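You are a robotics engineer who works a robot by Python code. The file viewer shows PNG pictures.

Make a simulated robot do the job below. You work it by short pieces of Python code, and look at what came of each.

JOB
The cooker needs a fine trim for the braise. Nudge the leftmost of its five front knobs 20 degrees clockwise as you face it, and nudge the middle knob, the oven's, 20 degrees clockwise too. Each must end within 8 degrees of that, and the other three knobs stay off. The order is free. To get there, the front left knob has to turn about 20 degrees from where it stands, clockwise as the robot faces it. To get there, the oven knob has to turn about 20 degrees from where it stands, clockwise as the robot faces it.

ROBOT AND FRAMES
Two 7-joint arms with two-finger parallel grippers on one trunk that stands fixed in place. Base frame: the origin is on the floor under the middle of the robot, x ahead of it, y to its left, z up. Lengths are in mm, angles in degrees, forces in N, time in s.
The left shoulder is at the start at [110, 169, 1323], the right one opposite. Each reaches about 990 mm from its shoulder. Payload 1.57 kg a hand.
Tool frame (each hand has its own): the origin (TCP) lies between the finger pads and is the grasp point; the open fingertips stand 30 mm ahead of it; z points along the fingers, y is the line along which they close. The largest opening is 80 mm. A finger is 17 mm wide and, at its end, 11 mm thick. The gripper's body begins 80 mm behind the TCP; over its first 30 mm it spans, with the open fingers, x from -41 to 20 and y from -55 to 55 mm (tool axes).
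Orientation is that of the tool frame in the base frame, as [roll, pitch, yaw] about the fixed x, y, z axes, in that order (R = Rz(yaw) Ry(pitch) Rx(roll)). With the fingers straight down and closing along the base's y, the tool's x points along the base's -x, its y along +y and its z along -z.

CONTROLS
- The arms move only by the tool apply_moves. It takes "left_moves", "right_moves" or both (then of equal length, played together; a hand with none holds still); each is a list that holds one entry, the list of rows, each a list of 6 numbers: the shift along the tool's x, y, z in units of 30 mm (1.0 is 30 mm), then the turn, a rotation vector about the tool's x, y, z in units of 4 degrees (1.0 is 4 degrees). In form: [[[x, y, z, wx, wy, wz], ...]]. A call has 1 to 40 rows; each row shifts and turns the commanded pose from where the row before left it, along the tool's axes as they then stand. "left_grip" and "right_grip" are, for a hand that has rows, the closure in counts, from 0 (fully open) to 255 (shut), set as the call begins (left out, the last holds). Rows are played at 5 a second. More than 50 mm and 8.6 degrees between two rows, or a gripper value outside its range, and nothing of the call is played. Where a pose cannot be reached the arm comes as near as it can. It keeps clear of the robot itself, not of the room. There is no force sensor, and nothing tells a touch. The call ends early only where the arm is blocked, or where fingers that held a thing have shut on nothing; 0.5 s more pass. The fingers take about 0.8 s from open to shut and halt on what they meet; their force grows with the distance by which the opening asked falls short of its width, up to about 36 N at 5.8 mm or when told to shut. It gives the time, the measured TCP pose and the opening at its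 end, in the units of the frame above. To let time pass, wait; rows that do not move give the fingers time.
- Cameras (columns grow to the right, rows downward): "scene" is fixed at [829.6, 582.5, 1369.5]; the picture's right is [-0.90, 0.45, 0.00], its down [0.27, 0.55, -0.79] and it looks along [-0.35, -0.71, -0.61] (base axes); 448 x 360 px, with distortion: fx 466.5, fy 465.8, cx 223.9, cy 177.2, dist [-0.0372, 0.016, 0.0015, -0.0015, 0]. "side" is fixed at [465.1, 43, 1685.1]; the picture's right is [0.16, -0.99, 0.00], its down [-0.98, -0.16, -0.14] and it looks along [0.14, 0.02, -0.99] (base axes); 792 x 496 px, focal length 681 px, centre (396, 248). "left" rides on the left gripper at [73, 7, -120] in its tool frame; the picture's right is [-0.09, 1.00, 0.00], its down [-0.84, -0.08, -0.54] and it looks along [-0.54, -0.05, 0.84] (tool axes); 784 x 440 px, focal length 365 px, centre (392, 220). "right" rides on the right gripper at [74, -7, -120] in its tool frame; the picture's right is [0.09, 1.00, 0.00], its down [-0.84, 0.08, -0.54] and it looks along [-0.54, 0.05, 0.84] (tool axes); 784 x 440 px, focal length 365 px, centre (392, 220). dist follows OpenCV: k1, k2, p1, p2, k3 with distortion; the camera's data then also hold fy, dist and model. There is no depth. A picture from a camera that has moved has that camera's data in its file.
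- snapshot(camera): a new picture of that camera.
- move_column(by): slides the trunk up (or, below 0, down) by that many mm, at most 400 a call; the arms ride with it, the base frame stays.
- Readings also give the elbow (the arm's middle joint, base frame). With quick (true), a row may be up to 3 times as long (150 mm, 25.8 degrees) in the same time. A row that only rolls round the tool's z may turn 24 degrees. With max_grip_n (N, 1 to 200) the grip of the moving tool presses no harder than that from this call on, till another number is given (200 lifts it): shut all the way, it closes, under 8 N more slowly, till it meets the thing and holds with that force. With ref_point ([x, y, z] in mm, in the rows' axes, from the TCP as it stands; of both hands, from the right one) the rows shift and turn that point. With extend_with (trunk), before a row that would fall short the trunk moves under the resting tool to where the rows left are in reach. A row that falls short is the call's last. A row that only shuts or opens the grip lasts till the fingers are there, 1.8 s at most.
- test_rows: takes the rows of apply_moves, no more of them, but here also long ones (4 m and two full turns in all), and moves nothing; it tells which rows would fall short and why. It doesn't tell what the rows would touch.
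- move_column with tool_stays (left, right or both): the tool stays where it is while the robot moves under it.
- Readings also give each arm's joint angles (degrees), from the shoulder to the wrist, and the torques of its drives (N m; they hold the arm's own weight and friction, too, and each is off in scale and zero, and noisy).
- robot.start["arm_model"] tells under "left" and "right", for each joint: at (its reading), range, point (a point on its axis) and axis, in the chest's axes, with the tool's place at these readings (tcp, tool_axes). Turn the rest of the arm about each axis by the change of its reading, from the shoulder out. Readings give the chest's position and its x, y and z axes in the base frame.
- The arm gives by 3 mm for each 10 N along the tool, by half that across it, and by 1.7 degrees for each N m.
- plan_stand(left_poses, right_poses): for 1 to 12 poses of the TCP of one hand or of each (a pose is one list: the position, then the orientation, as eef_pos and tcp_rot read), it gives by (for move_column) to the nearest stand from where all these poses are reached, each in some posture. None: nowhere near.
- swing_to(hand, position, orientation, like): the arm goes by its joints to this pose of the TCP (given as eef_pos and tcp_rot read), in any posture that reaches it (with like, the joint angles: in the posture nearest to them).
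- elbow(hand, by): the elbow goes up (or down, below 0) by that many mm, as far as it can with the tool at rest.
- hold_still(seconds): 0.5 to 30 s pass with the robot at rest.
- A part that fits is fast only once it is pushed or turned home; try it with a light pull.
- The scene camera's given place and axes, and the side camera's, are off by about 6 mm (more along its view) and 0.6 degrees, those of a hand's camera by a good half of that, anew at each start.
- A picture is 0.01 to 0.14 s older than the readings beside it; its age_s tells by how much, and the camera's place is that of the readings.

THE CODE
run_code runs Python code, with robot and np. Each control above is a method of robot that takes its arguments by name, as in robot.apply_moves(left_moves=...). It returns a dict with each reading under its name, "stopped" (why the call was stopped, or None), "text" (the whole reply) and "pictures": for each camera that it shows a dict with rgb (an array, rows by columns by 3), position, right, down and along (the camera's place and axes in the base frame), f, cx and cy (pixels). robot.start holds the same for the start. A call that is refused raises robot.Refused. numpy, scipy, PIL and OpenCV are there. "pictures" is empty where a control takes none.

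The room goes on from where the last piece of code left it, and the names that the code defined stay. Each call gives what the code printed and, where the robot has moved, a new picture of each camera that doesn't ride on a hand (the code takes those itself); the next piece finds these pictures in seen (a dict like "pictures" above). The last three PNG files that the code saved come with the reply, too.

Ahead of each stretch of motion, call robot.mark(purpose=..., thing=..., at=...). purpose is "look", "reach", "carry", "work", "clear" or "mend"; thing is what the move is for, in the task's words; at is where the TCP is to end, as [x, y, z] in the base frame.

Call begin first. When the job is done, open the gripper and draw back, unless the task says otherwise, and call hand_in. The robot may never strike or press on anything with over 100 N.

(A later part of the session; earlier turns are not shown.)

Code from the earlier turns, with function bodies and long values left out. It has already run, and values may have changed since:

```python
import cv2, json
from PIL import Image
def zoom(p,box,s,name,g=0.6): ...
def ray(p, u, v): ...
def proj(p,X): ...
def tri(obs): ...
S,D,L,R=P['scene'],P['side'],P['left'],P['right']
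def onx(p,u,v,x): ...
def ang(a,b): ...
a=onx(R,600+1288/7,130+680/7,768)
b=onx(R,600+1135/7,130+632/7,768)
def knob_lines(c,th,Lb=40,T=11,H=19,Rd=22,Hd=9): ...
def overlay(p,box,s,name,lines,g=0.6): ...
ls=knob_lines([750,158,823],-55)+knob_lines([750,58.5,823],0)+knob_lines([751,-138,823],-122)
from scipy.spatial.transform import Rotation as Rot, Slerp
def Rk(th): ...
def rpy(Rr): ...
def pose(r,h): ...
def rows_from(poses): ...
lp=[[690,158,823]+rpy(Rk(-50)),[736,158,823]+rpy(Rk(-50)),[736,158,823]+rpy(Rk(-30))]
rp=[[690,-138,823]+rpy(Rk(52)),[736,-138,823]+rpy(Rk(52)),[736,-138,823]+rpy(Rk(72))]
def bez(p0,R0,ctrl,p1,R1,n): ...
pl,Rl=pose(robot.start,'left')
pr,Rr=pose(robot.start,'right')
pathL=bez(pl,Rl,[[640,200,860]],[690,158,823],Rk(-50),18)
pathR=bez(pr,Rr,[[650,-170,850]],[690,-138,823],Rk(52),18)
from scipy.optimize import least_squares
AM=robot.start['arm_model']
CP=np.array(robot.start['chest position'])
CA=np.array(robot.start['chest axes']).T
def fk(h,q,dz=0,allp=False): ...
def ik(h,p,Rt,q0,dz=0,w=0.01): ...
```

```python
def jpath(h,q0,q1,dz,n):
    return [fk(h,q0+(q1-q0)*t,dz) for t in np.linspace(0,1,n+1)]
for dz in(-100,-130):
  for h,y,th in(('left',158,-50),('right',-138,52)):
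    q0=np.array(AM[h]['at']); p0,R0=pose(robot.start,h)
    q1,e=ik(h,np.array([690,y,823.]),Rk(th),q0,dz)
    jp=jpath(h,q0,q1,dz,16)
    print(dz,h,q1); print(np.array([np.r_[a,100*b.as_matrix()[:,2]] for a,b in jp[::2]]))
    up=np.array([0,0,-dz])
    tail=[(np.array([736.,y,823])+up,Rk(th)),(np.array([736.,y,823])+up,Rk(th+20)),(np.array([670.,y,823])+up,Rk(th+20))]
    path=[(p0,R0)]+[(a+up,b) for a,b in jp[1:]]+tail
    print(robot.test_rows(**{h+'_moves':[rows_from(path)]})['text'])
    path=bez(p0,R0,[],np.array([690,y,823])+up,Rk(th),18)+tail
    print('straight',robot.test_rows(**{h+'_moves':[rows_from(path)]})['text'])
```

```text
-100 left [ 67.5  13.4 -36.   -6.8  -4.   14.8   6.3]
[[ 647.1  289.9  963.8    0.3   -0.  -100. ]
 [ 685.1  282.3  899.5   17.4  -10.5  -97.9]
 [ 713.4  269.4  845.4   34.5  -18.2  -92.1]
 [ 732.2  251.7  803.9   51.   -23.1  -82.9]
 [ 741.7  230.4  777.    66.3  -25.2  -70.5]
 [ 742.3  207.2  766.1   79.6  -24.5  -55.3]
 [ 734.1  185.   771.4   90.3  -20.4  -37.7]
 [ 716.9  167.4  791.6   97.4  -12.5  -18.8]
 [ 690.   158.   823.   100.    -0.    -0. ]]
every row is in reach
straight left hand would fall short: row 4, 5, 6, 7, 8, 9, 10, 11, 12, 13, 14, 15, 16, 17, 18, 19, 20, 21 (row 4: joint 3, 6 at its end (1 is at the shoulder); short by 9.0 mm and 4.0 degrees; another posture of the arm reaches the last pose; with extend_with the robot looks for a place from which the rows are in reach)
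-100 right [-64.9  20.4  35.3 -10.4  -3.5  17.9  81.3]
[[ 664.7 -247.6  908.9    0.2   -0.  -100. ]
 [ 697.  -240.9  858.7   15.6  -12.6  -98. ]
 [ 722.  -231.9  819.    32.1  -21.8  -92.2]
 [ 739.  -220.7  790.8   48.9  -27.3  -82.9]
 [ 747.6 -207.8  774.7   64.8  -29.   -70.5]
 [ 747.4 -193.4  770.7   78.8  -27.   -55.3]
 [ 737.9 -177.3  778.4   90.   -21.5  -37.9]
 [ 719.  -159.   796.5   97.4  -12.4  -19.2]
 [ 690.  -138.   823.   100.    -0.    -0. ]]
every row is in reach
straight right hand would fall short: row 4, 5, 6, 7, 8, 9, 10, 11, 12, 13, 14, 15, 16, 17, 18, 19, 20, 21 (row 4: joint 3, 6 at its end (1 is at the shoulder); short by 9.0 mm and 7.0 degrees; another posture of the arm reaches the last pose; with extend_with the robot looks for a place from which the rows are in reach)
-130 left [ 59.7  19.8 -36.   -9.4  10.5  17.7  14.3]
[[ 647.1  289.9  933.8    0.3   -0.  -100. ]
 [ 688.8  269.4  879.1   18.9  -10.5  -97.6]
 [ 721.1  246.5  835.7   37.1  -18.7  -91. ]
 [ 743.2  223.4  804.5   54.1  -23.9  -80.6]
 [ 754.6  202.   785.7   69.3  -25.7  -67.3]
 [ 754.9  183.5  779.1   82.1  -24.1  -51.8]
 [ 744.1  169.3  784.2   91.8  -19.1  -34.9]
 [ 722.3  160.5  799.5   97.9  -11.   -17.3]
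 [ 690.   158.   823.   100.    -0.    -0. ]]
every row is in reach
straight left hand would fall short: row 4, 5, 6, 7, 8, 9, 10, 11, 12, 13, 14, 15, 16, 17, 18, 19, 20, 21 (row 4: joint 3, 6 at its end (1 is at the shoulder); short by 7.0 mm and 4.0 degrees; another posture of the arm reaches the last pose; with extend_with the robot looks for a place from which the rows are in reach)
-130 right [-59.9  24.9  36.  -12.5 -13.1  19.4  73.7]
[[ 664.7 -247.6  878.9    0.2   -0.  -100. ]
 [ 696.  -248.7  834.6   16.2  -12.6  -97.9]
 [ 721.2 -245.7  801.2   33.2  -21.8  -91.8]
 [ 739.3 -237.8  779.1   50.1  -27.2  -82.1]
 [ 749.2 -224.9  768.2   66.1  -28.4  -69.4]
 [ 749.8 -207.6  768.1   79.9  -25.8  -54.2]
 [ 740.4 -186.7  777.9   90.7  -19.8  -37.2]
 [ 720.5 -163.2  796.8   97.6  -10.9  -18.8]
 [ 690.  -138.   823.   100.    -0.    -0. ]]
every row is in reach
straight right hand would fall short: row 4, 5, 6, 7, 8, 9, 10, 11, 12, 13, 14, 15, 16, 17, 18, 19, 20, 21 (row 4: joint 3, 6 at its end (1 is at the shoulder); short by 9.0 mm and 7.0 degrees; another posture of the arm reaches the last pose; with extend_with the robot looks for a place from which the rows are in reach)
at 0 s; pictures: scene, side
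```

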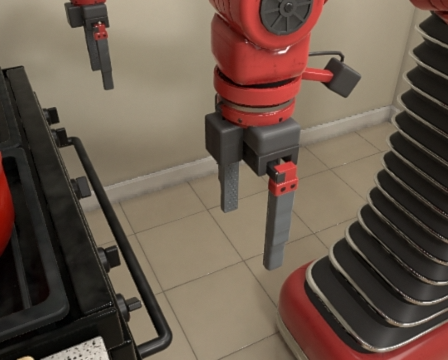

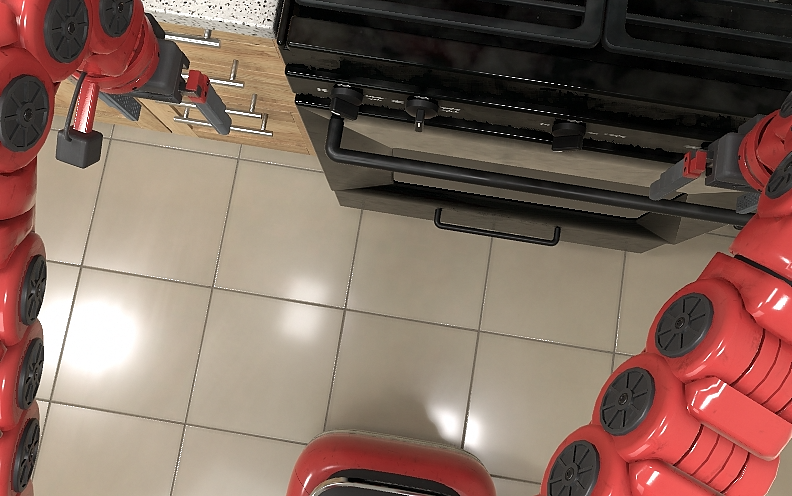

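```python
def hand_pts(h,op=40):
    pts=[]
    for z in(30,0,-40,-80):
        for y in(-1,1):
            for x in(-9,9): pts.append([x,y*(op/2+13),z])
    for z in(-80,-110,-150):
        for x in(-45,25):
            for y in(-55,55): pts.append([x,y,z])
    for x in(55,100):
        for y in(-30,30): pts.append([x,y,-105])
    return np.array(pts,float)
def clear(p,Rt,h,op=60):
    X=Rt.apply(hand_pts(h,op))+p
    dh=np.hypot(X[:,0]-721,X[:,2]-735)-11
    dk=np.min([np.hypot(np.maximum(750-X[:,0],0),np.maximum(np.hypot(X[:,1]-y,X[:,2]-823)-22,0)) for y in(158,58,-138,-334,-433)],axis=0)
    db=np.hypot(np.maximum(775-X[:,0],0),np.maximum(X[:,2]-930,0))
    return min(dh.min(),dk.min(),db.min())
def check(h,path,dz):
    q=np.array(AM[h]['at']); es=[]; off=fk(h,q)[0]-pose(robot.start,h)[0]
    for p,Rt in path[1:]:
        q,e=ik(h,p+off,Rt,q,dz,0.05); es.append(e)
    return max(es),q
dz=-100
for h,y,th in(('left',158,-50),('right',-138,52)):
    p0,R0=pose(robot.start,h); p0=p0+[0,0,dz]; p1=np.array([690,y,823.])
    for c1x in(660,690):
      for c1z in(860,820,780):
        for c2 in([670,823],[660,800]):
            ctrl=[[c1x,p0[1]*0.75+y*0.25,c1z],[c2[0],p0[1]*0.25+y*0.75,c2[1]]]
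            path=bez(p0,R0,ctrl,p1,Rk(th),14)
            e,q=check(h,path,dz)
            print(h,c1x,c1z,c2,round(e,1),q,round(min(clear(a,b,h) for a,b in path),1))
```

```text
left 660 860 [670, 823] 35.9 [108.7  -9.6 -34.4  -5.5 -65.6   4.2  -8.5] 35.2
left 660 860 [660, 800] 35.8 [106.9  -8.9 -34.9  -5.4 -63.1   4.5  -8.5] 33.3
left 660 820 [670, 823] 32.1 [106.8  -8.9 -34.9  -5.4 -63.    4.5  -8.5] 34.7
left 660 820 [660, 800] 31.4 [104.8  -8.  -35.5  -5.3 -60.1   4.9  -8.5] 32.3
left 660 780 [670, 823] 27.5 [104.6  -7.9 -35.5  -5.3 -59.9   4.9  -8.5] 34.2
left 660 780 [660, 800] 26.0 [102.6  -7.  -36.   -5.2 -57.    5.2  -8.4] 29.9
left 690 860 [670, 823] 29.4 [109.2  -9.8 -34.2  -5.5 -66.2   4.2  -8.5] 33.1
left 690 860 [660, 800] 29.4 [107.3  -9.1 -34.8  -5.4 -63.7   4.4  -8.5] 33.1
left 690 820 [670, 823] 25.6 [107.2  -9.  -34.8  -5.4 -63.6   4.5  -8.5] 32.4
left 690 820 [660, 800] 25.1 [105.1  -8.1 -35.4  -5.3 -60.6   4.8  -8.5] 31.3
left 690 780 [670, 823] 21.1 [104.9  -8.  -35.4  -5.3 -60.3   4.8  -8.5] 32.2
left 690 780 [660, 800] 19.9 [102.6  -7.  -36.   -5.2 -57.    5.2  -8.4] 28.8
right 660 860 [670, 823] 93.9 [-59.2  15.6  36.  -17.  164.  -32.3 -87.5] 35.5
right 660 860 [660, 800] 93.6 [-59.2  15.6  36.  -17.  164.  -32.3 -87.5] 32.6
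right 660 820 [670, 823] 92.4 [-59.2  15.6  36.  -17.  164.  -32.3 -87.5] 34.8
right 660 820 [660, 800] 91.7 [-59.2  15.6  36.  -17.  164.  -32.3 -87.5] 31.5
right 660 780 [670, 823] 90.7 [-59.2  15.6  36.  -17.  164.  -32.3 -87.5] 34.2
right 660 780 [660, 800] 80.7 [-59.2  15.6  36.  -17.  164.  -32.3 -87.5] 29.1
right 690 860 [670, 823] 91.5 [-59.2  15.6  36.  -17.  164.  -32.3 -87.5] 32.7
right 690 860 [660, 800] 91.2 [-59.2  15.6  36.  -17.  164.  -32.3 -87.5] 32.4
right 690 820 [670, 823] 90.0 [-59.2  15.6  36.  -17.  164.  -32.3 -87.5] 31.9
right 690 820 [660, 800] 89.3 [-59.2  15.6  36.  -17.  164.  -32.3 -87.5] 30.5
right 690 780 [670, 823] 88.2 [-59.2  15.6  36.  -17.  164.  -32.3 -87.5] 31.8
right 690 780 [660, 800] 77.0 [-59.2  15.6  36.  -17.  164.  -32.3 -87.5] 27.7
at 0 s; pictures: none, as the robot has not moved
```

```python
import time
def optpath(h,y,th,dz,n=14,xe=690,cl=30):
    q0=np.array(AM[h]['at']); lo,hi=np.array(AM[h]['range']).T; sc=np.linalg.norm(AM[h]['axis'],axis=1)
    off=fk(h,q0)[0]-pose(robot.start,h)[0]
    p1=np.array([xe,y,823.]); R1=Rk(th)
    q1,e=ik(h,p1,R1,q0,dz); ts=np.linspace(0,1,n+1)
    def Q(v,ts=ts):
        return q0+np.outer(ts,v[:7]-q0)+np.outer(np.sin(np.pi*ts),v[7:14])+np.outer(np.sin(2*np.pi*ts),v[14:21])+np.outer(np.sin(3*np.pi*ts),v[21:28])
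    def PP(v,ts=ts): 
        return [(a-off*(1-t),b) for (a,b),t in zip([fk(h,q,dz) for q in Q(v,ts)],ts)]
    def f(v):
        qs=Q(v); ps=PP(v); X=np.array([a for a,b in ps])
        r=[5*(X[-1]-p1),1500*(ps[-1][1]*R1.inv()).as_rotvec(),np.diff(X,axis=0).ravel(),
           np.concatenate([150*(b[1]*a[1].inv()).as_rotvec() for a,b in zip(ps[:-1],ps[1:])]),
           (np.diff(qs,axis=0)*sc).ravel()*1.2,
           (20*sc*np.maximum(0,np.maximum(qs[1:]-(hi-1),(lo+1)-qs[1:]))).ravel(),
           [6*max(0,cl-clear(a,b,h,45)) for a,b in ps]]
        return np.concatenate(r)
    r=least_squares(f,np.r_[q1,np.zeros(21)],max_nfev=25)
    return r.x,Q,PP
res={}
t0=time.time()
for h,y,th in(('left',158,-50),('right',-138,52)):
    dz=-100
    v,Q,PP=optpath(h,y,th,dz); res[h]=(v,Q,PP)
    for q,(a,b) in zip(Q(v),PP(v)): print(q,a,100*b.as_matrix()[:,2],round(clear(a,b,h,45)))
    up=np.array([0,0,-dz])
    tail=[(np.array([736.,y,823])+up,Rk(th)),(np.array([736.,y,823])+up,Rk(th+20)),(np.array([670.,y,823])+up,Rk(th+20))]
    path=[pose(robot.start,h)]+[(a+up,b) for a,b in PP(v,np.linspace(0,1,21))[1:]]+tail
    print(robot.test_rows(**{h+'_moves':[rows_from(path)]})['text'],time.time()-t0)
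```

```text
[ 56.7  36.4 -27.4   4.7  17.8 -39.6   5.6] [650.5 290.8 960.8] [   0.3   -0.  -100. ] 115
[ 56.2  34.8 -27.4   3.8  16.5 -35.1   5.8] [683.4 281.5 925.5] [ 13.4  -7.1 -98.8] 78
[ 56.2  33.4 -27.8   2.9  15.2 -30.9   6. ] [706.9 272.5 895. ] [ 24.4 -12.  -96.2] 51
[ 57.2  32.2 -29.    2.1  13.8 -27.5   6.1] [719.  263.9 869.5] [ 32.5 -14.8 -93.4] 36
[ 58.9  31.3 -30.7   1.2  12.3 -24.6   6.1] [721.5 254.8 848.2] [ 38.2 -16.5 -90.9] 33
[ 61.   30.5 -32.8   0.3  10.6 -21.8   6. ] [719.1 244.1 829.5] [ 43.3 -18.  -88.3] 27
[ 62.9  29.6 -34.7  -0.8   8.9 -18.5   5.8] [716.8 230.7 812.8] [ 49.6 -20.1 -84.5] 21
[ 64.   28.3 -36.   -2.1   7.1 -14.2   5.7] [718.  213.7 799.1] [ 58.2 -23.2 -78. ] 17
[ 64.1  26.7 -36.6  -3.5   5.2  -9.    5.7] [721.7 194.  790.5] [ 68.7 -26.4 -67.7] 13
[ 63.5  24.6 -36.4  -4.9   3.4  -3.2   5.7] [723.8 174.9 787.9] [ 79.3 -28.2 -54. ] 15
[ 62.7  22.3 -35.8  -6.2   1.7   2.5   5.8] [720.2 160.  790. ] [ 88.1 -26.9 -38.9] 17
[ 62.4  20.  -35.3  -7.1   0.1   7.5   6. ] [711.  151.4 794.6] [ 94.1 -22.5 -25.2] 19
[ 63.   17.7 -35.   -7.5  -1.4  11.3   6.3] [699.7 148.6 800.8] [ 97.7 -16.  -14.4] 22
[ 64.6  15.6 -35.2  -7.6  -2.7  13.8   6.6] [690.  150.2 808.9] [99.4 -8.7 -6.5] 30
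[ 66.8  13.7 -35.7  -7.5  -3.9  15.6   6.8] [682.5 155.2 819.4] [100.   -0.8  -0.4] 40
every row is in reach 2.833364963531494
[-36.8  36.3  28.9   1.6 -16.7 -35.4 -24.4] [ 669.1 -245.7  906.5] [   0.2   -0.  -100. ] 83
[-39.3  35.6  29.5   0.7 -14.9 -32.7 -16.4] [ 680.4 -226.4  881. ] [  5.2  -2.6 -99.8] 59
[-41.6  35.1  30.1  -0.5 -13.7 -29.7  -8.8] [ 688.4 -208.9  857.3] [ 10.8  -4.4 -99.3] 43
[-43.7  35.   30.9  -2.  -13.3 -26.2  -1.7] [ 692.8 -194.5  836.1] [ 17.4  -5.5 -98.3] 35
[-45.5  35.2  31.8  -3.9 -13.7 -22.2   4.7] [ 694.5 -181.7  818.3] [ 25.3  -6.1 -96.5] 30
[-47.1  35.7  32.8  -6.2 -14.7 -17.5  10.9] [ 694.6 -167.5  805.1] [ 35.   -5.8 -93.5] 29
[-48.5  36.2  33.8  -8.5 -15.8 -12.3  17. ] [ 694.6 -149.8  798.3] [ 46.5  -4.6 -88.4] 29
[-50.   36.3  34.5 -10.7 -16.6  -6.7  23.5] [ 695.3 -129.9  798.8] [ 59.   -2.9 -80.7] 27
[-51.5  36.   34.9 -12.5 -16.7  -1.2  30.5] [ 696.1 -112.3  805.3] [ 71.   -2.  -70.4] 27
[-53.2  34.9  35.1 -13.7 -16.    4.   38.1] [ 696.5 -101.7  814.2] [ 81.3  -2.8 -58.2] 30
[-54.9  33.2  35.1 -14.2 -14.5   8.6  46.2] [ 696.1 -100.   821.5] [ 89.   -5.  -45.3] 35
[-56.8  30.8  34.9 -14.1 -12.4  12.2  54.4] [ 695.1 -105.8  825.2] [ 94.3  -7.3 -32.6] 33
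[-58.6  27.9  34.7 -13.4 -10.1  15.   62.7] [ 693.8 -116.2  825.5] [ 97.5  -8.  -20.6] 29
[-60.4  24.8  34.6 -12.4  -7.7  17.   70.9] [ 692.1 -128.   824.3] [99.4 -5.7 -9.8] 29
[-62.1  21.4  34.4 -11.1  -5.3  18.7  78.9] [ 689.5 -137.5  823.8] [100.    0.1  -0.3] 33
every row is in reach 4.858890771865845
at 0 s; pictures: scene, side
```

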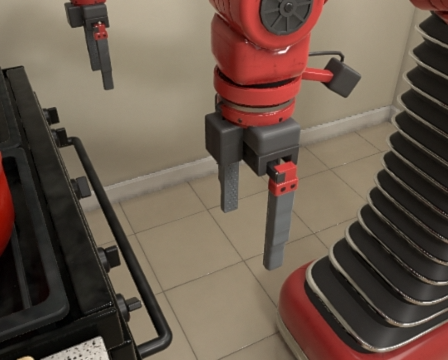

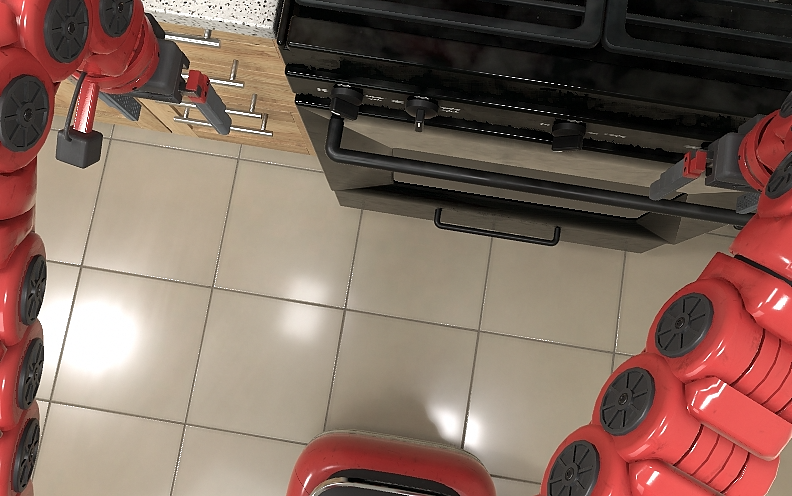

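```python
def optpath(h,y,th,dz,n=14,xe=690,cl=30):
    q0=np.array(AM[h]['at']); lo,hi=np.array(AM[h]['range']).T; sc=np.linalg.norm(AM[h]['axis'],axis=1)
    off=fk(h,q0)[0]-pose(robot.start,h)[0]
    p1=np.array([xe,y,823.]); R1=Rk(th)
    q1,e=ik(h,p1,R1,q0,dz); ts=np.linspace(0,1,n+1)
    def Q(v,ts=ts):
        return q0+np.outer(ts,v[:7]-q0)+np.outer(np.sin(np.pi*ts),v[7:14])+np.outer(np.sin(2*np.pi*ts),v[14:21])+np.outer(np.sin(3*np.pi*ts),v[21:28])
    def PP(v,ts=ts): 
        return [(a-off*(1-t),b) for (a,b),t in zip([fk(h,q,dz) for q in Q(v,ts)],ts)]
    def f(v,k):
        qs=Q(v); ps=PP(v); X=np.array([a for a,b in ps])
        r=[5*k*(X[-1]-p1),1500*k*(ps[-1][1]*R1.inv()).as_rotvec(),1.5*np.diff(X,axis=0).ravel(),
           np.concatenate([150*(b[1]*a[1].inv()).as_rotvec() for a,b in zip(ps[:-1],ps[1:])]),
           (np.diff(qs,axis=0)*sc).ravel()*1.2,
           (20*k*sc*np.maximum(0,np.maximum(qs[1:]-(hi-0.7),(lo+0.7)-qs[1:]))).ravel(),
           [6*k*max(0,cl-clear(a,b,h,45)) for a,b in ps]]
        return np.concatenate(r)
    v=np.r_[q1,np.zeros(21)]
    for k in(0.15,0.4,1): v=least_squares(f,v,args=(k,),max_nfev=60).x
    return v,Q,PP
res={}
for dz in(-90,-110):
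  for h,y,th in(('left',158,-50),('right',-138,52)):
    v,Q,PP=optpath(h,y,th,dz); res[h,dz]=(v,Q,PP); print(h,dz)
    for q,(a,b) in list(zip(Q(v),PP(v)))[::2]: print(q,a,100*b.as_matrix()[:,2],round(clear(a,b,h,45)))
    up=np.array([0,0,-dz])
    tail=[(np.array([736.,y,823])+up,Rk(th)),(np.array([736.,y,823])+up,Rk(th+20)),(np.array([660.,y,823])+up,Rk(th+20))]
    path=[pose(robot.start,h)]+[(a+up,b) for a,b in PP(v,np.linspace(0,1,21))[1:]]+tail
    print(robot.test_rows(**{h+'_moves':[rows_from(path)]})['text'])
```

```text
left -90
[ 56.7  36.4 -27.4   4.7  17.8 -39.6   5.6] [650.5 290.8 970.8] [   0.3   -0.  -100. ] 116
[ 62.1  36.  -30.1   2.5  23.1 -33.1   9.7] [667.1 278.1 931.2] [ 15.2 -11.9 -98.1] 91
[ 64.5  36.2 -32.6  -0.4  25.9 -25.8  13.1] [683.7 263.7 898.5] [ 31.4 -16.  -93.6] 67
[ 63.1  36.3 -34.4  -4.6  27.1 -16.4  16.2] [696.8 247.8 865.5] [ 49.9 -13.  -85.7] 47
[ 59.4  35.1 -35.3  -9.4  28.2  -4.8  19.3] [697.4 233.6 842. ] [ 70.2  -6.9 -70.9] 31
[ 55.7  31.6 -35.  -12.7  27.    6.6  21.4] [688.  216.7 836.7] [ 86.7  -1.9 -49.8] 30
[ 53.4  25.9 -33.2 -12.6  19.   14.7  21.2] [687.1 185.3 835.2] [ 96.6  -3.1 -25.8] 30
[ 52.4  18.9 -30.6  -9.5   4.5  19.2  18.8] [689.6 159.4 823.8] [100.   -0.1  -0.3] 33
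every row is in reach
right -90
[-36.8  36.3  28.9   1.6 -16.7 -35.4 -24.4] [ 669.1 -245.7  916.5] [   0.2   -0.  -100. ] 90
[-43.1  35.9  31.7  -0.2 -18.2 -29.7 -13. ] [ 681.3 -230.9  877.6] [ 11.5  -8.6 -99. ] 58
[-46.7  36.1  33.8  -3.4 -19.2 -22.3  -1.7] [ 691.3 -216.3  842.6] [ 27.1 -12.2 -95.5] 43
[-47.3  36.4  35.   -7.9 -21.4 -12.5  10.5] [ 693.5 -202.3  813.2] [ 46.6 -13.1 -87.5] 35
[-46.9  35.2  35.3 -12.5 -25.4  -1.2  25.1] [ 685.4 -186.8  800.5] [ 67.9 -11.3 -72.6] 30
[-47.2  32.1  34.3 -15.3 -27.    9.2  41.3] [ 676.8 -168.5  805.6] [ 85.2  -5.  -52.2] 32
[-48.4  27.7  31.9 -15.2 -20.2  16.7  57.1] [ 680.8 -155.9  815.9] [ 95.9  -1.6 -28.4] 31
[-50.1  23.1  28.4 -13.   -5.3  21.7  71.4] [ 689.  -138.7  823.1] [100.    0.   -0.2] 34
every row is in reach
left -110
[ 56.7  36.4 -27.4   4.7  17.8 -39.6   5.6] [650.5 290.8 950.8] [   0.3   -0.  -100. ] 115
[ 62.9  36.2 -30.7   2.6  23.3 -33.1  10.5] [666.8 277.6 912.9] [ 16.  -11.4 -98. ] 91
[ 65.7  36.2 -33.1  -0.   26.  -26.1  13.8] [683.6 265.7 882.3] [ 32.1 -15.9 -93.4] 67
[ 64.   36.4 -34.5  -4.   27.2 -17.2  16.6] [698.8 250.9 851.3] [ 49.7 -13.5 -85.7] 44
[ 59.4  35.7 -35.3  -9.1  28.9  -5.7  20.5] [699.9 236.1 828.5] [ 69.3  -6.4 -71.8] 30
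[ 55.   33.1 -35.2 -13.1  28.9   6.1  24.1] [687.7 221.5 826.4] [ 86.    0.5 -51. ] 30
[ 53.   27.7 -34.2 -13.4  22.2  14.6  23.8] [684.7 188.3 828.8] [ 96.3  -2.  -26.9] 29
[ 53.2  20.3 -32.2 -10.2   8.7  19.3  19.2] [689.4 159.5 823.6] [100.   -0.   -0.3] 33
every row is in reach
right -110
[-36.8  36.3  28.9   1.6 -16.7 -35.4 -24.4] [ 669.1 -245.7  896.5] [   0.2   -0.  -100. ] 77
[-45.3  35.9  32.4  -0.  -20.9 -28.8 -13.8] [ 685.5 -237.5  860.1] [ 15.1 -14.4 -97.8] 51
[-48.7  36.1  34.5  -3.3 -23.6 -20.2  -3.4] [ 703.5 -232.1  829.7] [ 34.8 -21.  -91.4] 45
[-46.9  36.5  35.2  -8.2 -26.7  -9.6   8. ] [ 710.6 -227.3  808.1] [ 56.8 -19.6 -79.9] 30
[-43.7  35.8  35.3 -13.1 -31.8   1.5  21.7] [ 699.  -215.7  804.6] [ 76.3 -11.9 -63.5] 29
[-42.8  33.3  34.8 -15.9 -34.2  10.9  37.4] [ 683.2 -194.2  812.2] [ 89.1  -1.9 -45.3] 29
[-45.3  29.4  33.  -15.9 -26.7  17.4  53.6] [ 682.5 -172.3  819.2] [ 96.7   0.9 -25.6] 31
[-49.7  24.8  29.7 -13.9  -9.3  22.   69.2] [ 689.  -139.3  823.3] [100.    0.   -0.2] 34
every row is in reach
at 0 s; pictures: scene, side
```

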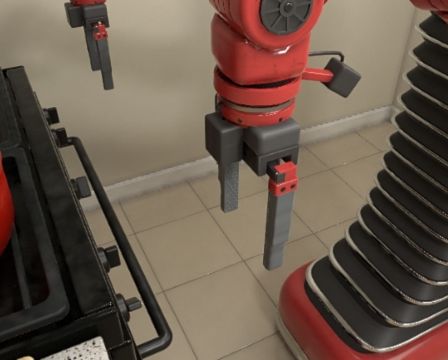

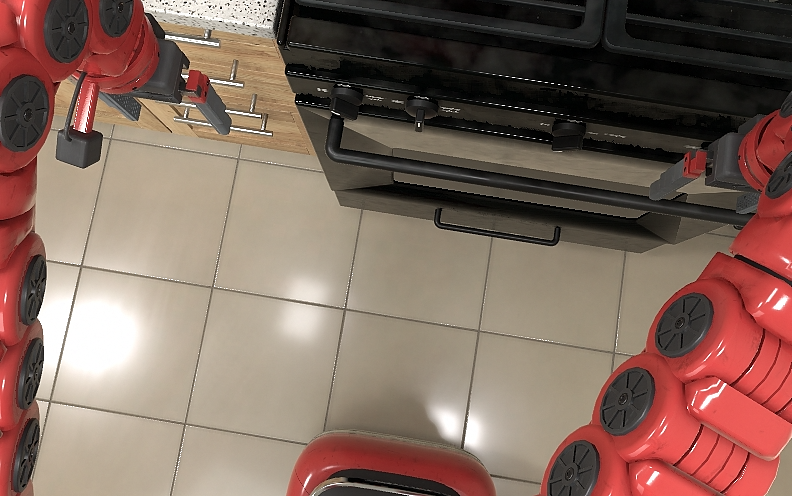

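```python
robot.mark(purpose='reach',thing='front left knob',at=[690,158,823])
r=robot.move_column(by=-90); print(r['text'])
L1=robot.snapshot(camera='left')['pictures']['left']; R1p=robot.snapshot(camera='right')['pictures']['right']
def ease(n):
    s=np.linspace(0,1,n+1); return 0.5*s+0.5*(3*s*s-2*s**3)
def fitpath(h,r,p1,Rend,n=20):
    v,Q,PP=res[h,-90]; ts=ease(n); ps=PP(v,ts); p0,R0=pose(r,h)
    d0=p0-ps[0][0]; d1=np.array(p1)-ps[-1][0]
    w0=(R0*ps[0][1].inv()).as_rotvec(); w1=(Rend*ps[-1][1].inv()).as_rotvec()
    return [(a+d0*(1-t)+d1*t,Rot.from_rotvec(w0*(1-t)+w1*t)*b) for (a,b),t in zip(ps,ts)]
path=fitpath('left',r,[690,158,823],Rk(-50)); rows=rows_from(path)
A=np.array(rows); print(np.linalg.norm(A[:,:3],axis=1).max()*30,np.linalg.norm(A[:,3:],axis=1).max()*4, min(clear(a,b,'left',45) for a,b in path))
t=robot.test_rows(left_moves=[rows])['text']; print(t)
if 'every row' in t:
    r=robot.apply_moves(left_moves=[rows],left_grip=135); print(r['text']); cmdL=path[-1]
    L2=robot.snapshot(camera='left')['pictures']['left']
    ls=knob_lines([750,158,823],-50)+knob_lines([750,58.5,823],0)+knob_lines([751,-138,823],-128)
    overlay(L2,(0,0,784,440),2,'z1.png',ls)
```

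```text
clock: 1.7
left_eef_pos: [650.4, 291.7, 971.4]
left_tcp_rot: [-179.9, 0.1, -180.0]
left_grip_width: 79.8
left_joint angles: [56.8, 36.2, -27.5, 4.8, 17.4, -39.7, 5.6]
left_joint torques: [-0.64, 10.12, 1.92, 1.76, -0.03, -0.17, 0.01]
left_elbow: [456.0, 308.0, 1188.1]
right_eef_pos: [668.4, -246.7, 916.4]
right_tcp_rot: [-179.8, -0.1, 180.0]
right_grip_width: 80.0
right_joint angles: [-36.8, 36.2, 29.0, 1.6, -16.4, -35.3, -24.4]
right_joint torques: [-0.16, 9.71, -2.49, 2.89, -0.06, -0.19, 0.14]
right_elbow: [487.4, -165.7, 1172.7]
trunk travel left (down, up): [-547.0, 343.0]
chest position: [3.3, -0.6, 1149.0]
chest axes: [[1.0, 0.0, -0.0032], [0.0, 1.0, -0.0006], [0.0032, 0.0006, 1.0]]
16.810757531813206 7.44885328242695 28.97930868020178
every row is in reach
clock: 7.1
left_eef_pos: [689.1, 156.2, 822.7]
left_tcp_rot: [-90.2, 39.9, -90.2]
left_grip_width: 37.8
left_joint angles: [15.3, -0.3, -19.5, 26.0, 29.5, -8.6, -17.0]
left_joint torques: [-1.05, 7.8, -3.86, 1.08, 0.75, 0.38, 0.03]
left_elbow: [257.8, 88.9, 798.4]
right_eef_pos: [668.7, -245.8, 915.9]
right_tcp_rot: [-179.9, -0.1, 180.0]
right_grip_width: 80.0
right_joint angles: [-36.3, 35.8, 28.6, 2.1, -15.4, -35.8, -24.4]
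right_joint torques: [-0.34, 10.53, -2.2, 3.29, -0.12, -0.11, 0.13]
right_elbow: [490.9, -164.1, 1165.5]
left joints allow a turn about the tool's z of: [320.0, -230.0]
trunk travel left (down, up): [-547.0, 343.0]
chest position: [4.1, 0.5, 1147.4]
chest axes: [[1.0, 0.0, -0.0028], [0.0, 1.0, 0.0001], [0.0028, -0.0001, 1.0]]
at 7 s; pictures: scene, side, z1.png
```

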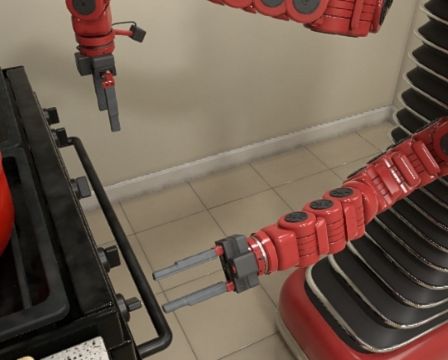

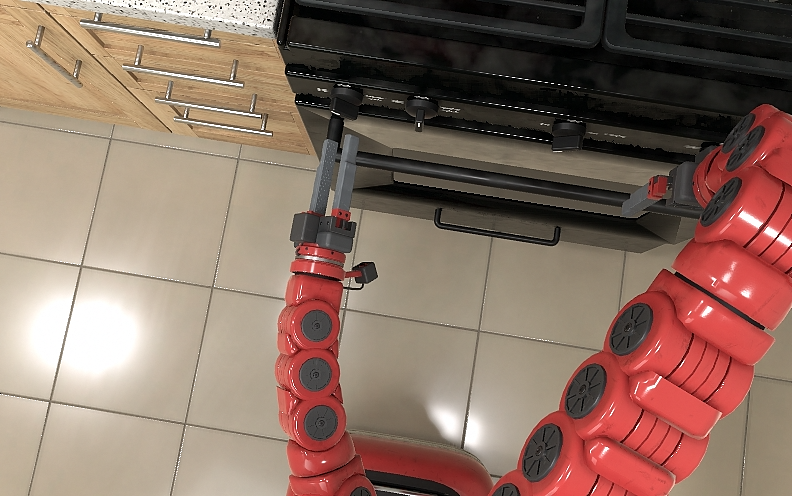

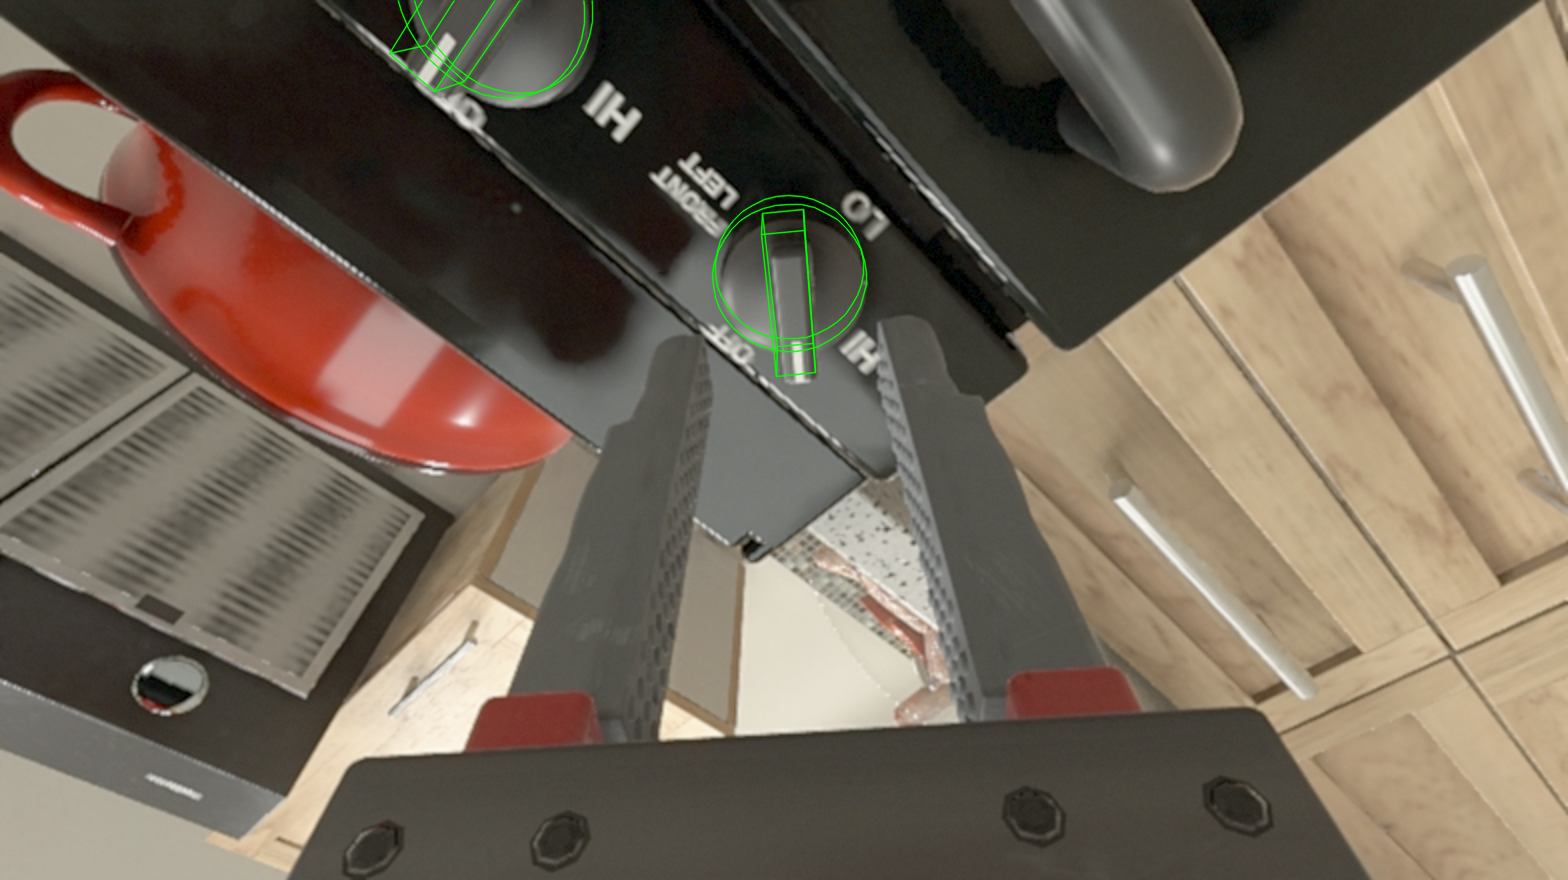

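```python
zoom(L2,(320,70,480,210),8,'z1.png')
def finger_lines(r,h):
    p,Rt=pose(r,h); w=r[h+'_grip_width']/2; out=[]
    for s in(-1,1):
        out.append(Rt.apply([[8.5,s*w,0],[8.5,s*w,30],[-8.5,s*w,30],[-8.5,s*w,0]])+p)
        out.append(Rt.apply([[8.5,s*w,30],[8.5,s*(w+11),30],[8.5,s*(w+11),0]])+p)
    return out
overlay(L2,(290,70,510,250),6,'z2.png',ls+finger_lines(r,'left'))
overlay(seen['scene'],(80,230,230,340),8,'z3.png',ls+finger_lines(r,'left'))
```

```text
at 7 s; pictures: z1.png, z2.png, z3.png
```

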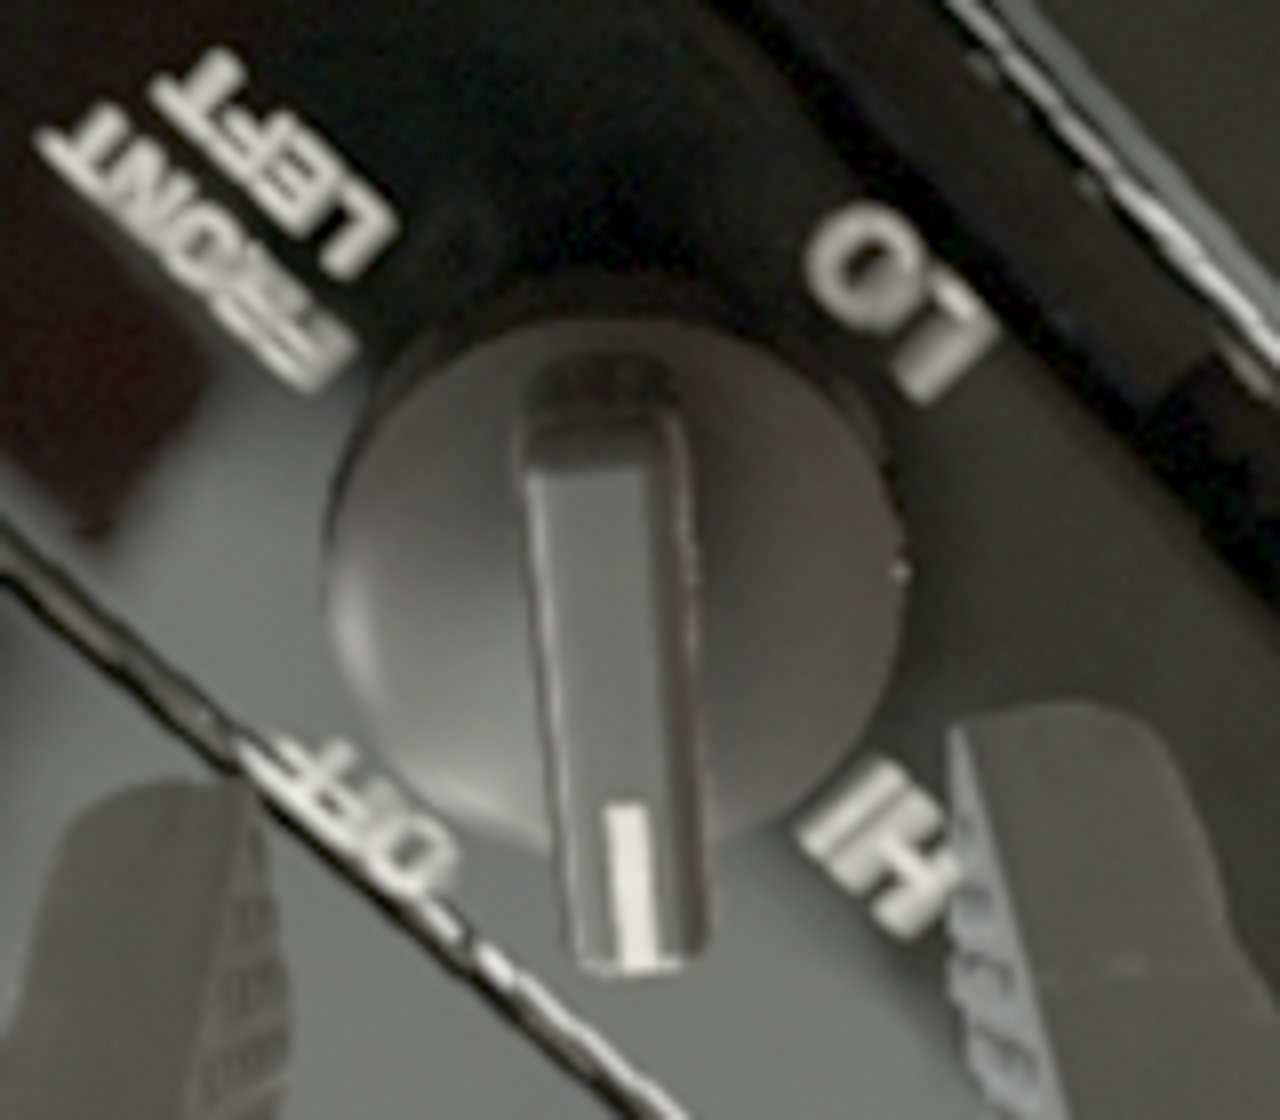

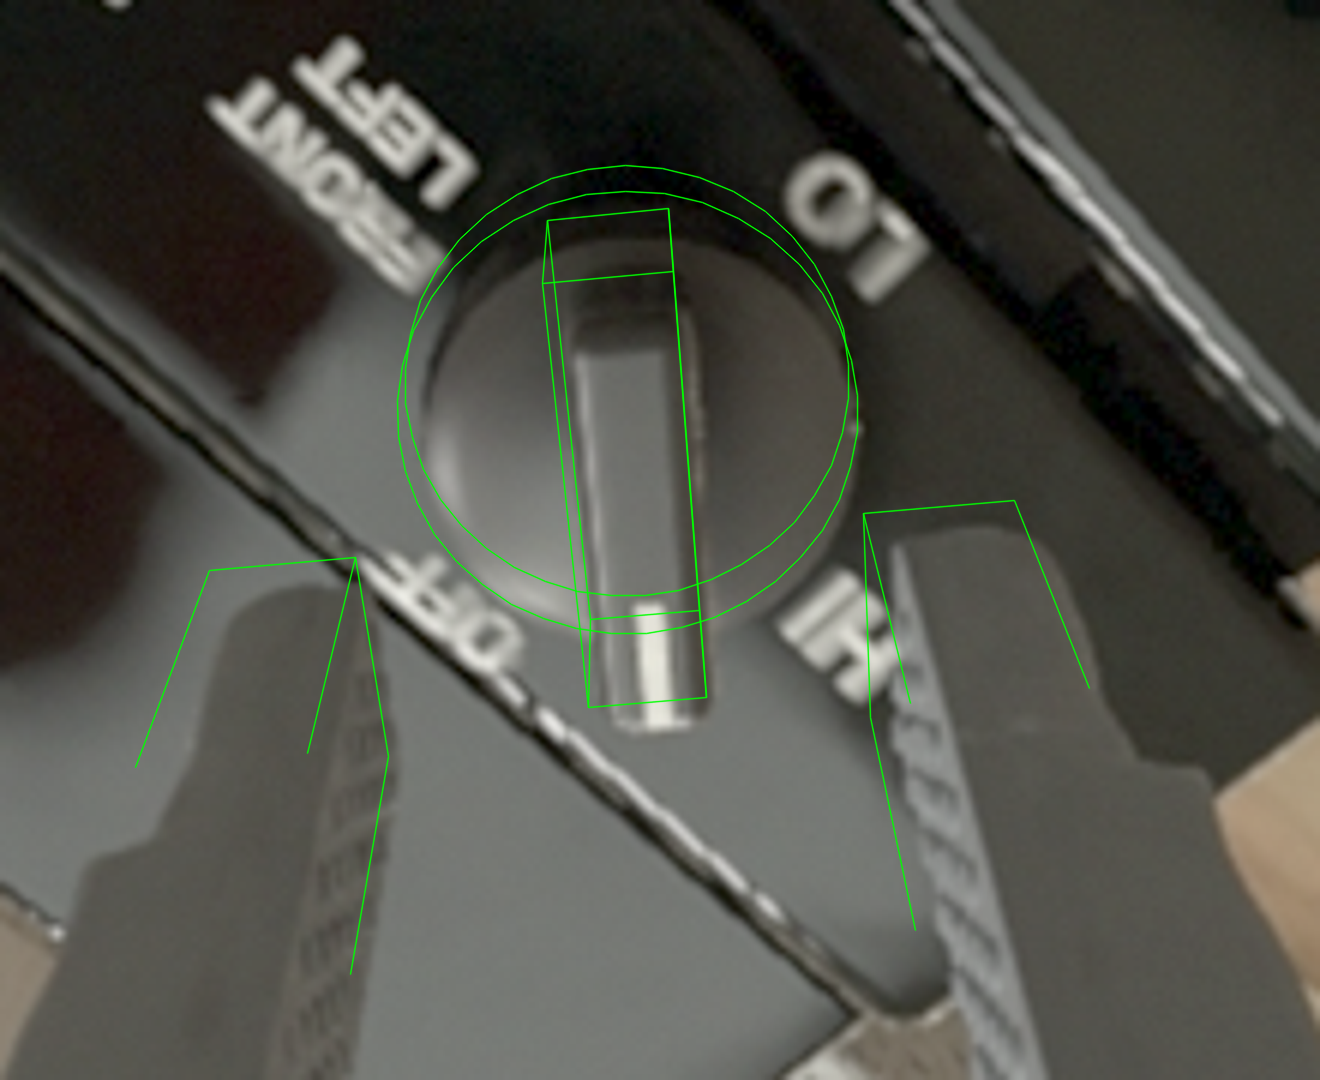

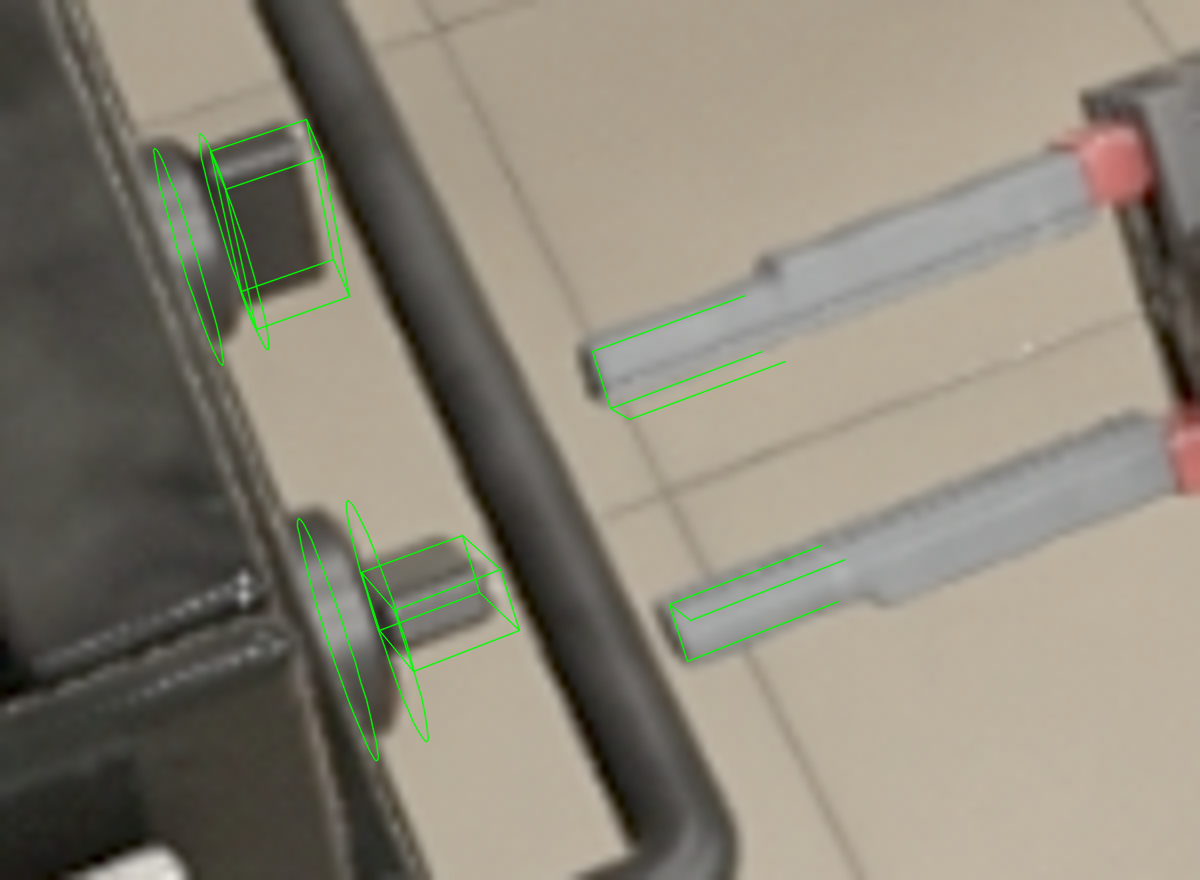

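```python
a=onx(L2,320+638/8,70+970/8,750); b=onx(L2,320+603/8,70+430/8,750); print(a,b,ang(a,b)); th1=ang(a,b)[0]
def line(h,r,p1,R1,n):
    p0,R0=pose(r,h); return rows_from(bez(p0,R0,[],np.array(p1,float),R1,n))
robot.mark(purpose='reach',thing='front left knob',at=[734.5,158,823])
r=robot.apply_moves(left_moves=[line('left',r,[734.5,158,823],Rk(th1),6)]); print(r['text'][:330])
L3=robot.snapshot(camera='left')['pictures']['left']; S3=robot.snapshot(camera='scene')['pictures']['scene']
zoom(L3,(300,90,500,270),6,'z1.png'); zoom(S3,(80,230,230,340),8,'z2.png')
```

```text
[750. 176. 837.] [750.  146.9 811.4] (np.float64(-48.706211741106024), np.float64(38.71757678860062))
clock: 8.9
left_eef_pos: [734.0, 157.8, 823.4]
left_tcp_rot: [-89.7, 41.5, -89.7]
left_grip_width: 37.8
left_joint angles: [17.6, 2.8, -17.5, 22.6, 30.7, -6.5, -16.0]
left_joint torques: [-0.46, 8.67, -4.78, 2.44, 0.5, 0.22, 0.05]
left_elbow: [296.3, 107.5, 796.2]
right_eef_pos: [668.7, -245.8, 916.0]
right_tcp_rot: [-179.9, -0.
at 9 s; pictures: scene, side, z1.png, z2.png
```

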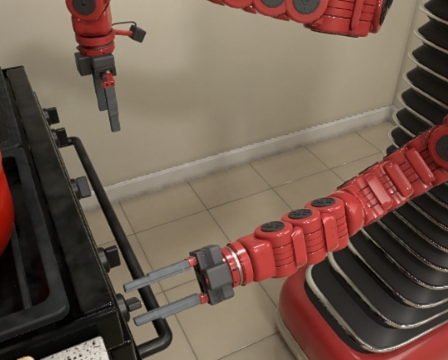

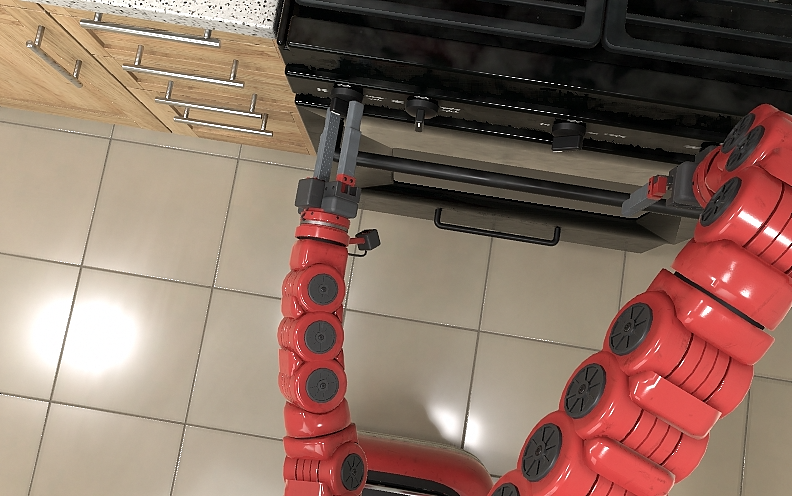

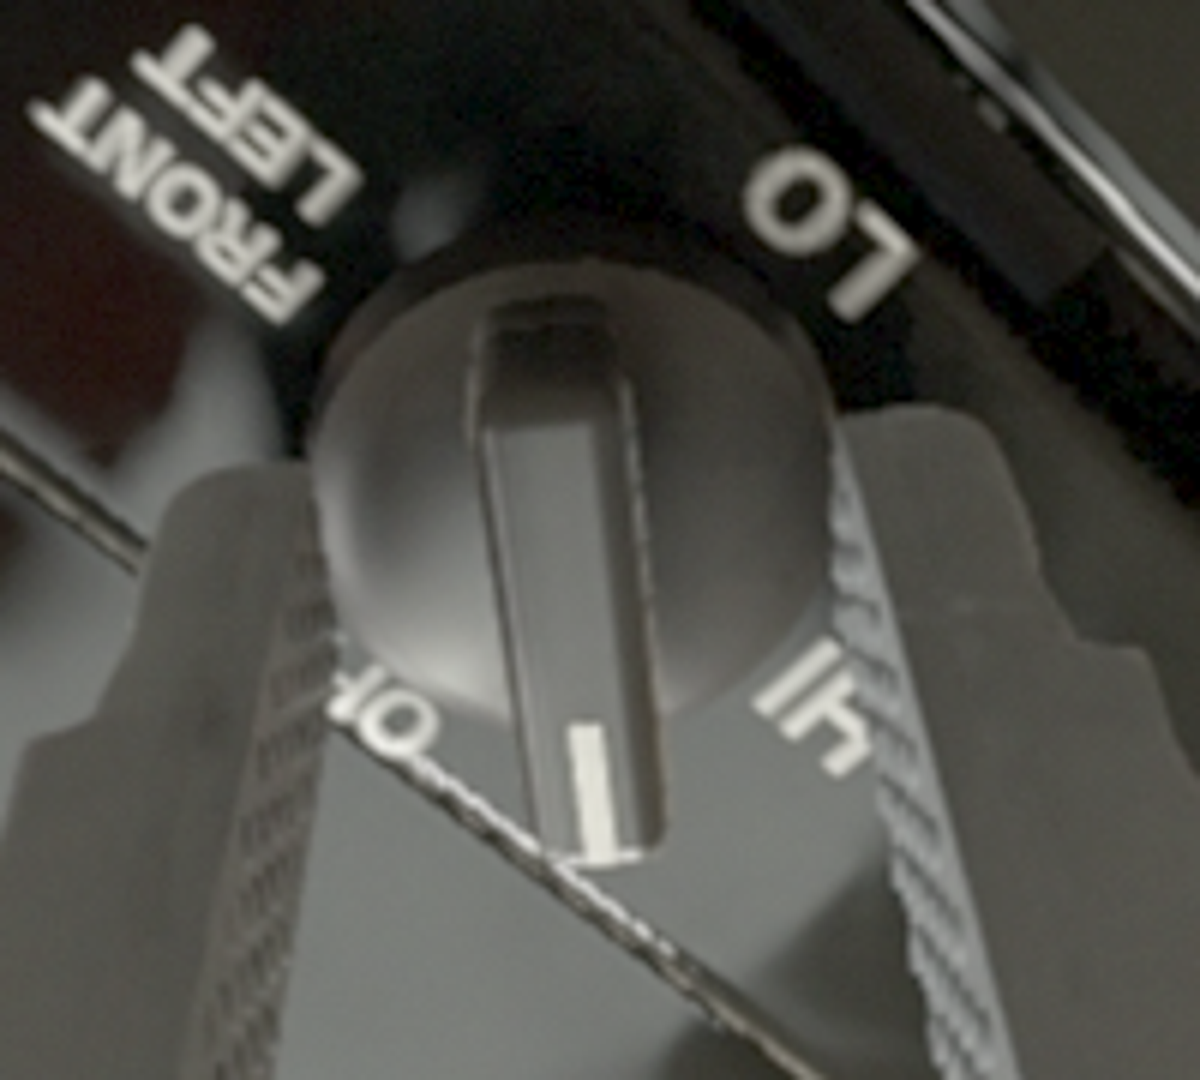

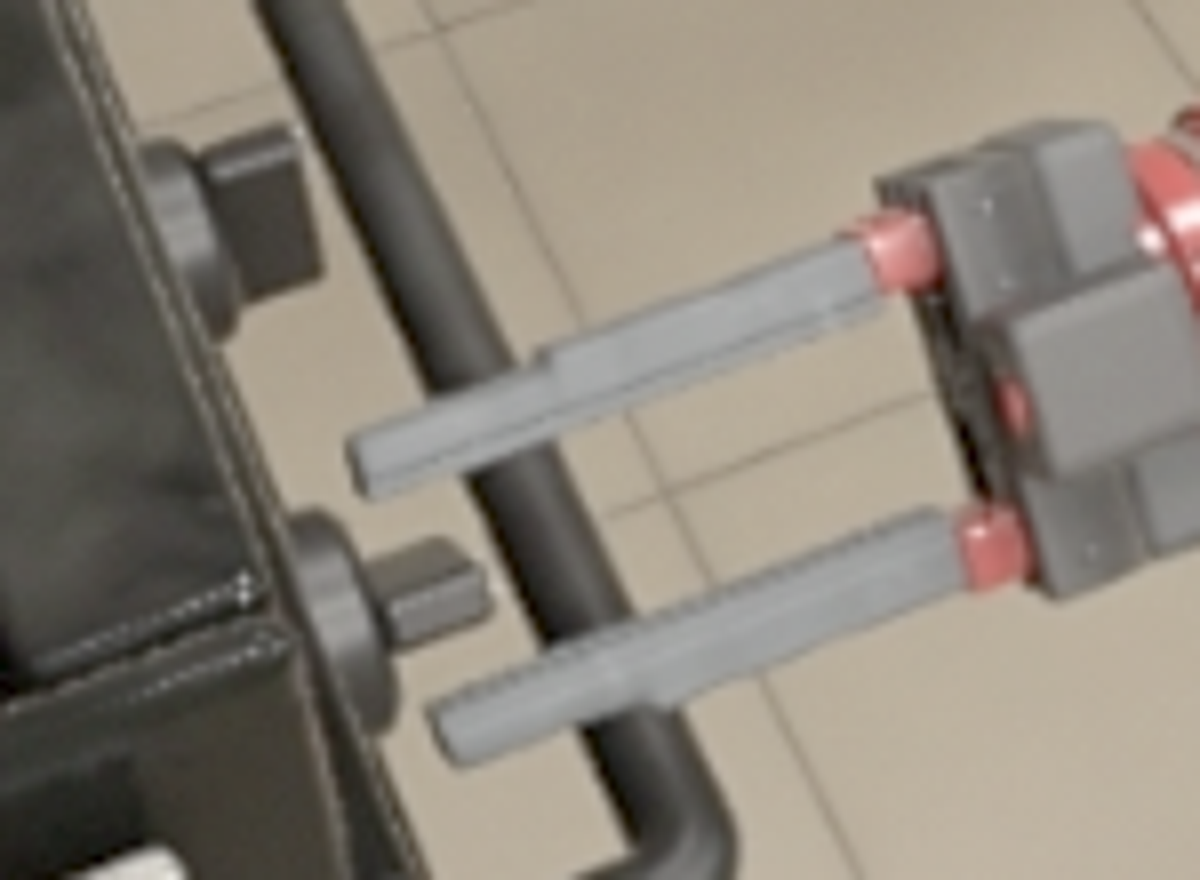

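```python
a=onx(L3,300+600/6,90+860/6,750); b=onx(L3,300+551/6,90+390/6,750); print('before',ang(a,b))
robot.mark(purpose='work',thing='front left knob',at=[734.5,158,823])
r=robot.apply_moves(left_moves=[[[0]*6]],left_grip=255,max_grip_n=25); print(r['text'][:200],r['stopped'])
if 5<r['left_grip_width']<15:
    r=robot.apply_moves(left_moves=[[[0,0,0,0,0,d/4] for d in(2,3.5,4.5,4.5,3.5,2)]]); print(r['text'][:260],r['stopped'])
L4=robot.snapshot(camera='left')['pictures']['left']
zoom(L4,(300,90,500,270),6,'z1.png')
def rect(p,c,x,half=45,s=8,g=0.6):
    n=2*half*s; j,i=np.meshgrid(np.arange(n),np.arange(n))
    X=np.c_[np.full(n*n,x),c[0]-(j.ravel()+.5)/s+half,c[1]-(i.ravel()+.5)/s+half]
    uv=(proj(p,X)-0.5).astype(np.float32).reshape(n,n,2)
    return cv2.remap((255*(p['rgb']/255.)**g).astype(np.uint8),uv[...,0],uv[...,1],cv2.INTER_CUBIC)
Image.fromarray(np.hstack([rect(L3,(158,823),750),rect(L4,(158,823),750)])).save('z2.png')
```

```text
before (np.float64(-48.64348709030348), np.float64(38.36599655105161))
clock: 10.5
left_eef_pos: [734.1, 160.0, 824.4]
left_tcp_rot: [-89.9, 41.6, -89.8]
left_grip_width: 10.5
left_joint angles: [17.9, 2.8, -17.8, 22.6, 30.2, -6.6, -16.0]
left_joint torques: [0.0, 5.45,  None
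clock: 12.0
left_eef_pos: [734.1, 160.4, 824.2]
left_tcp_rot: [-90.1, 61.2, -90.2]
left_grip_width: 10.5
left_joint angles: [13.0, 3.2, -13.7, 23.1, 23.9, -6.1, -21.1]
left_joint torques: [-1.63, 15.58, -4.94, 9.52, 0.84, 2.27, 0.02]
left_elbow: [298.0, 120.1, None
at 12 s; pictures: scene, side, z1.png, z2.png
```

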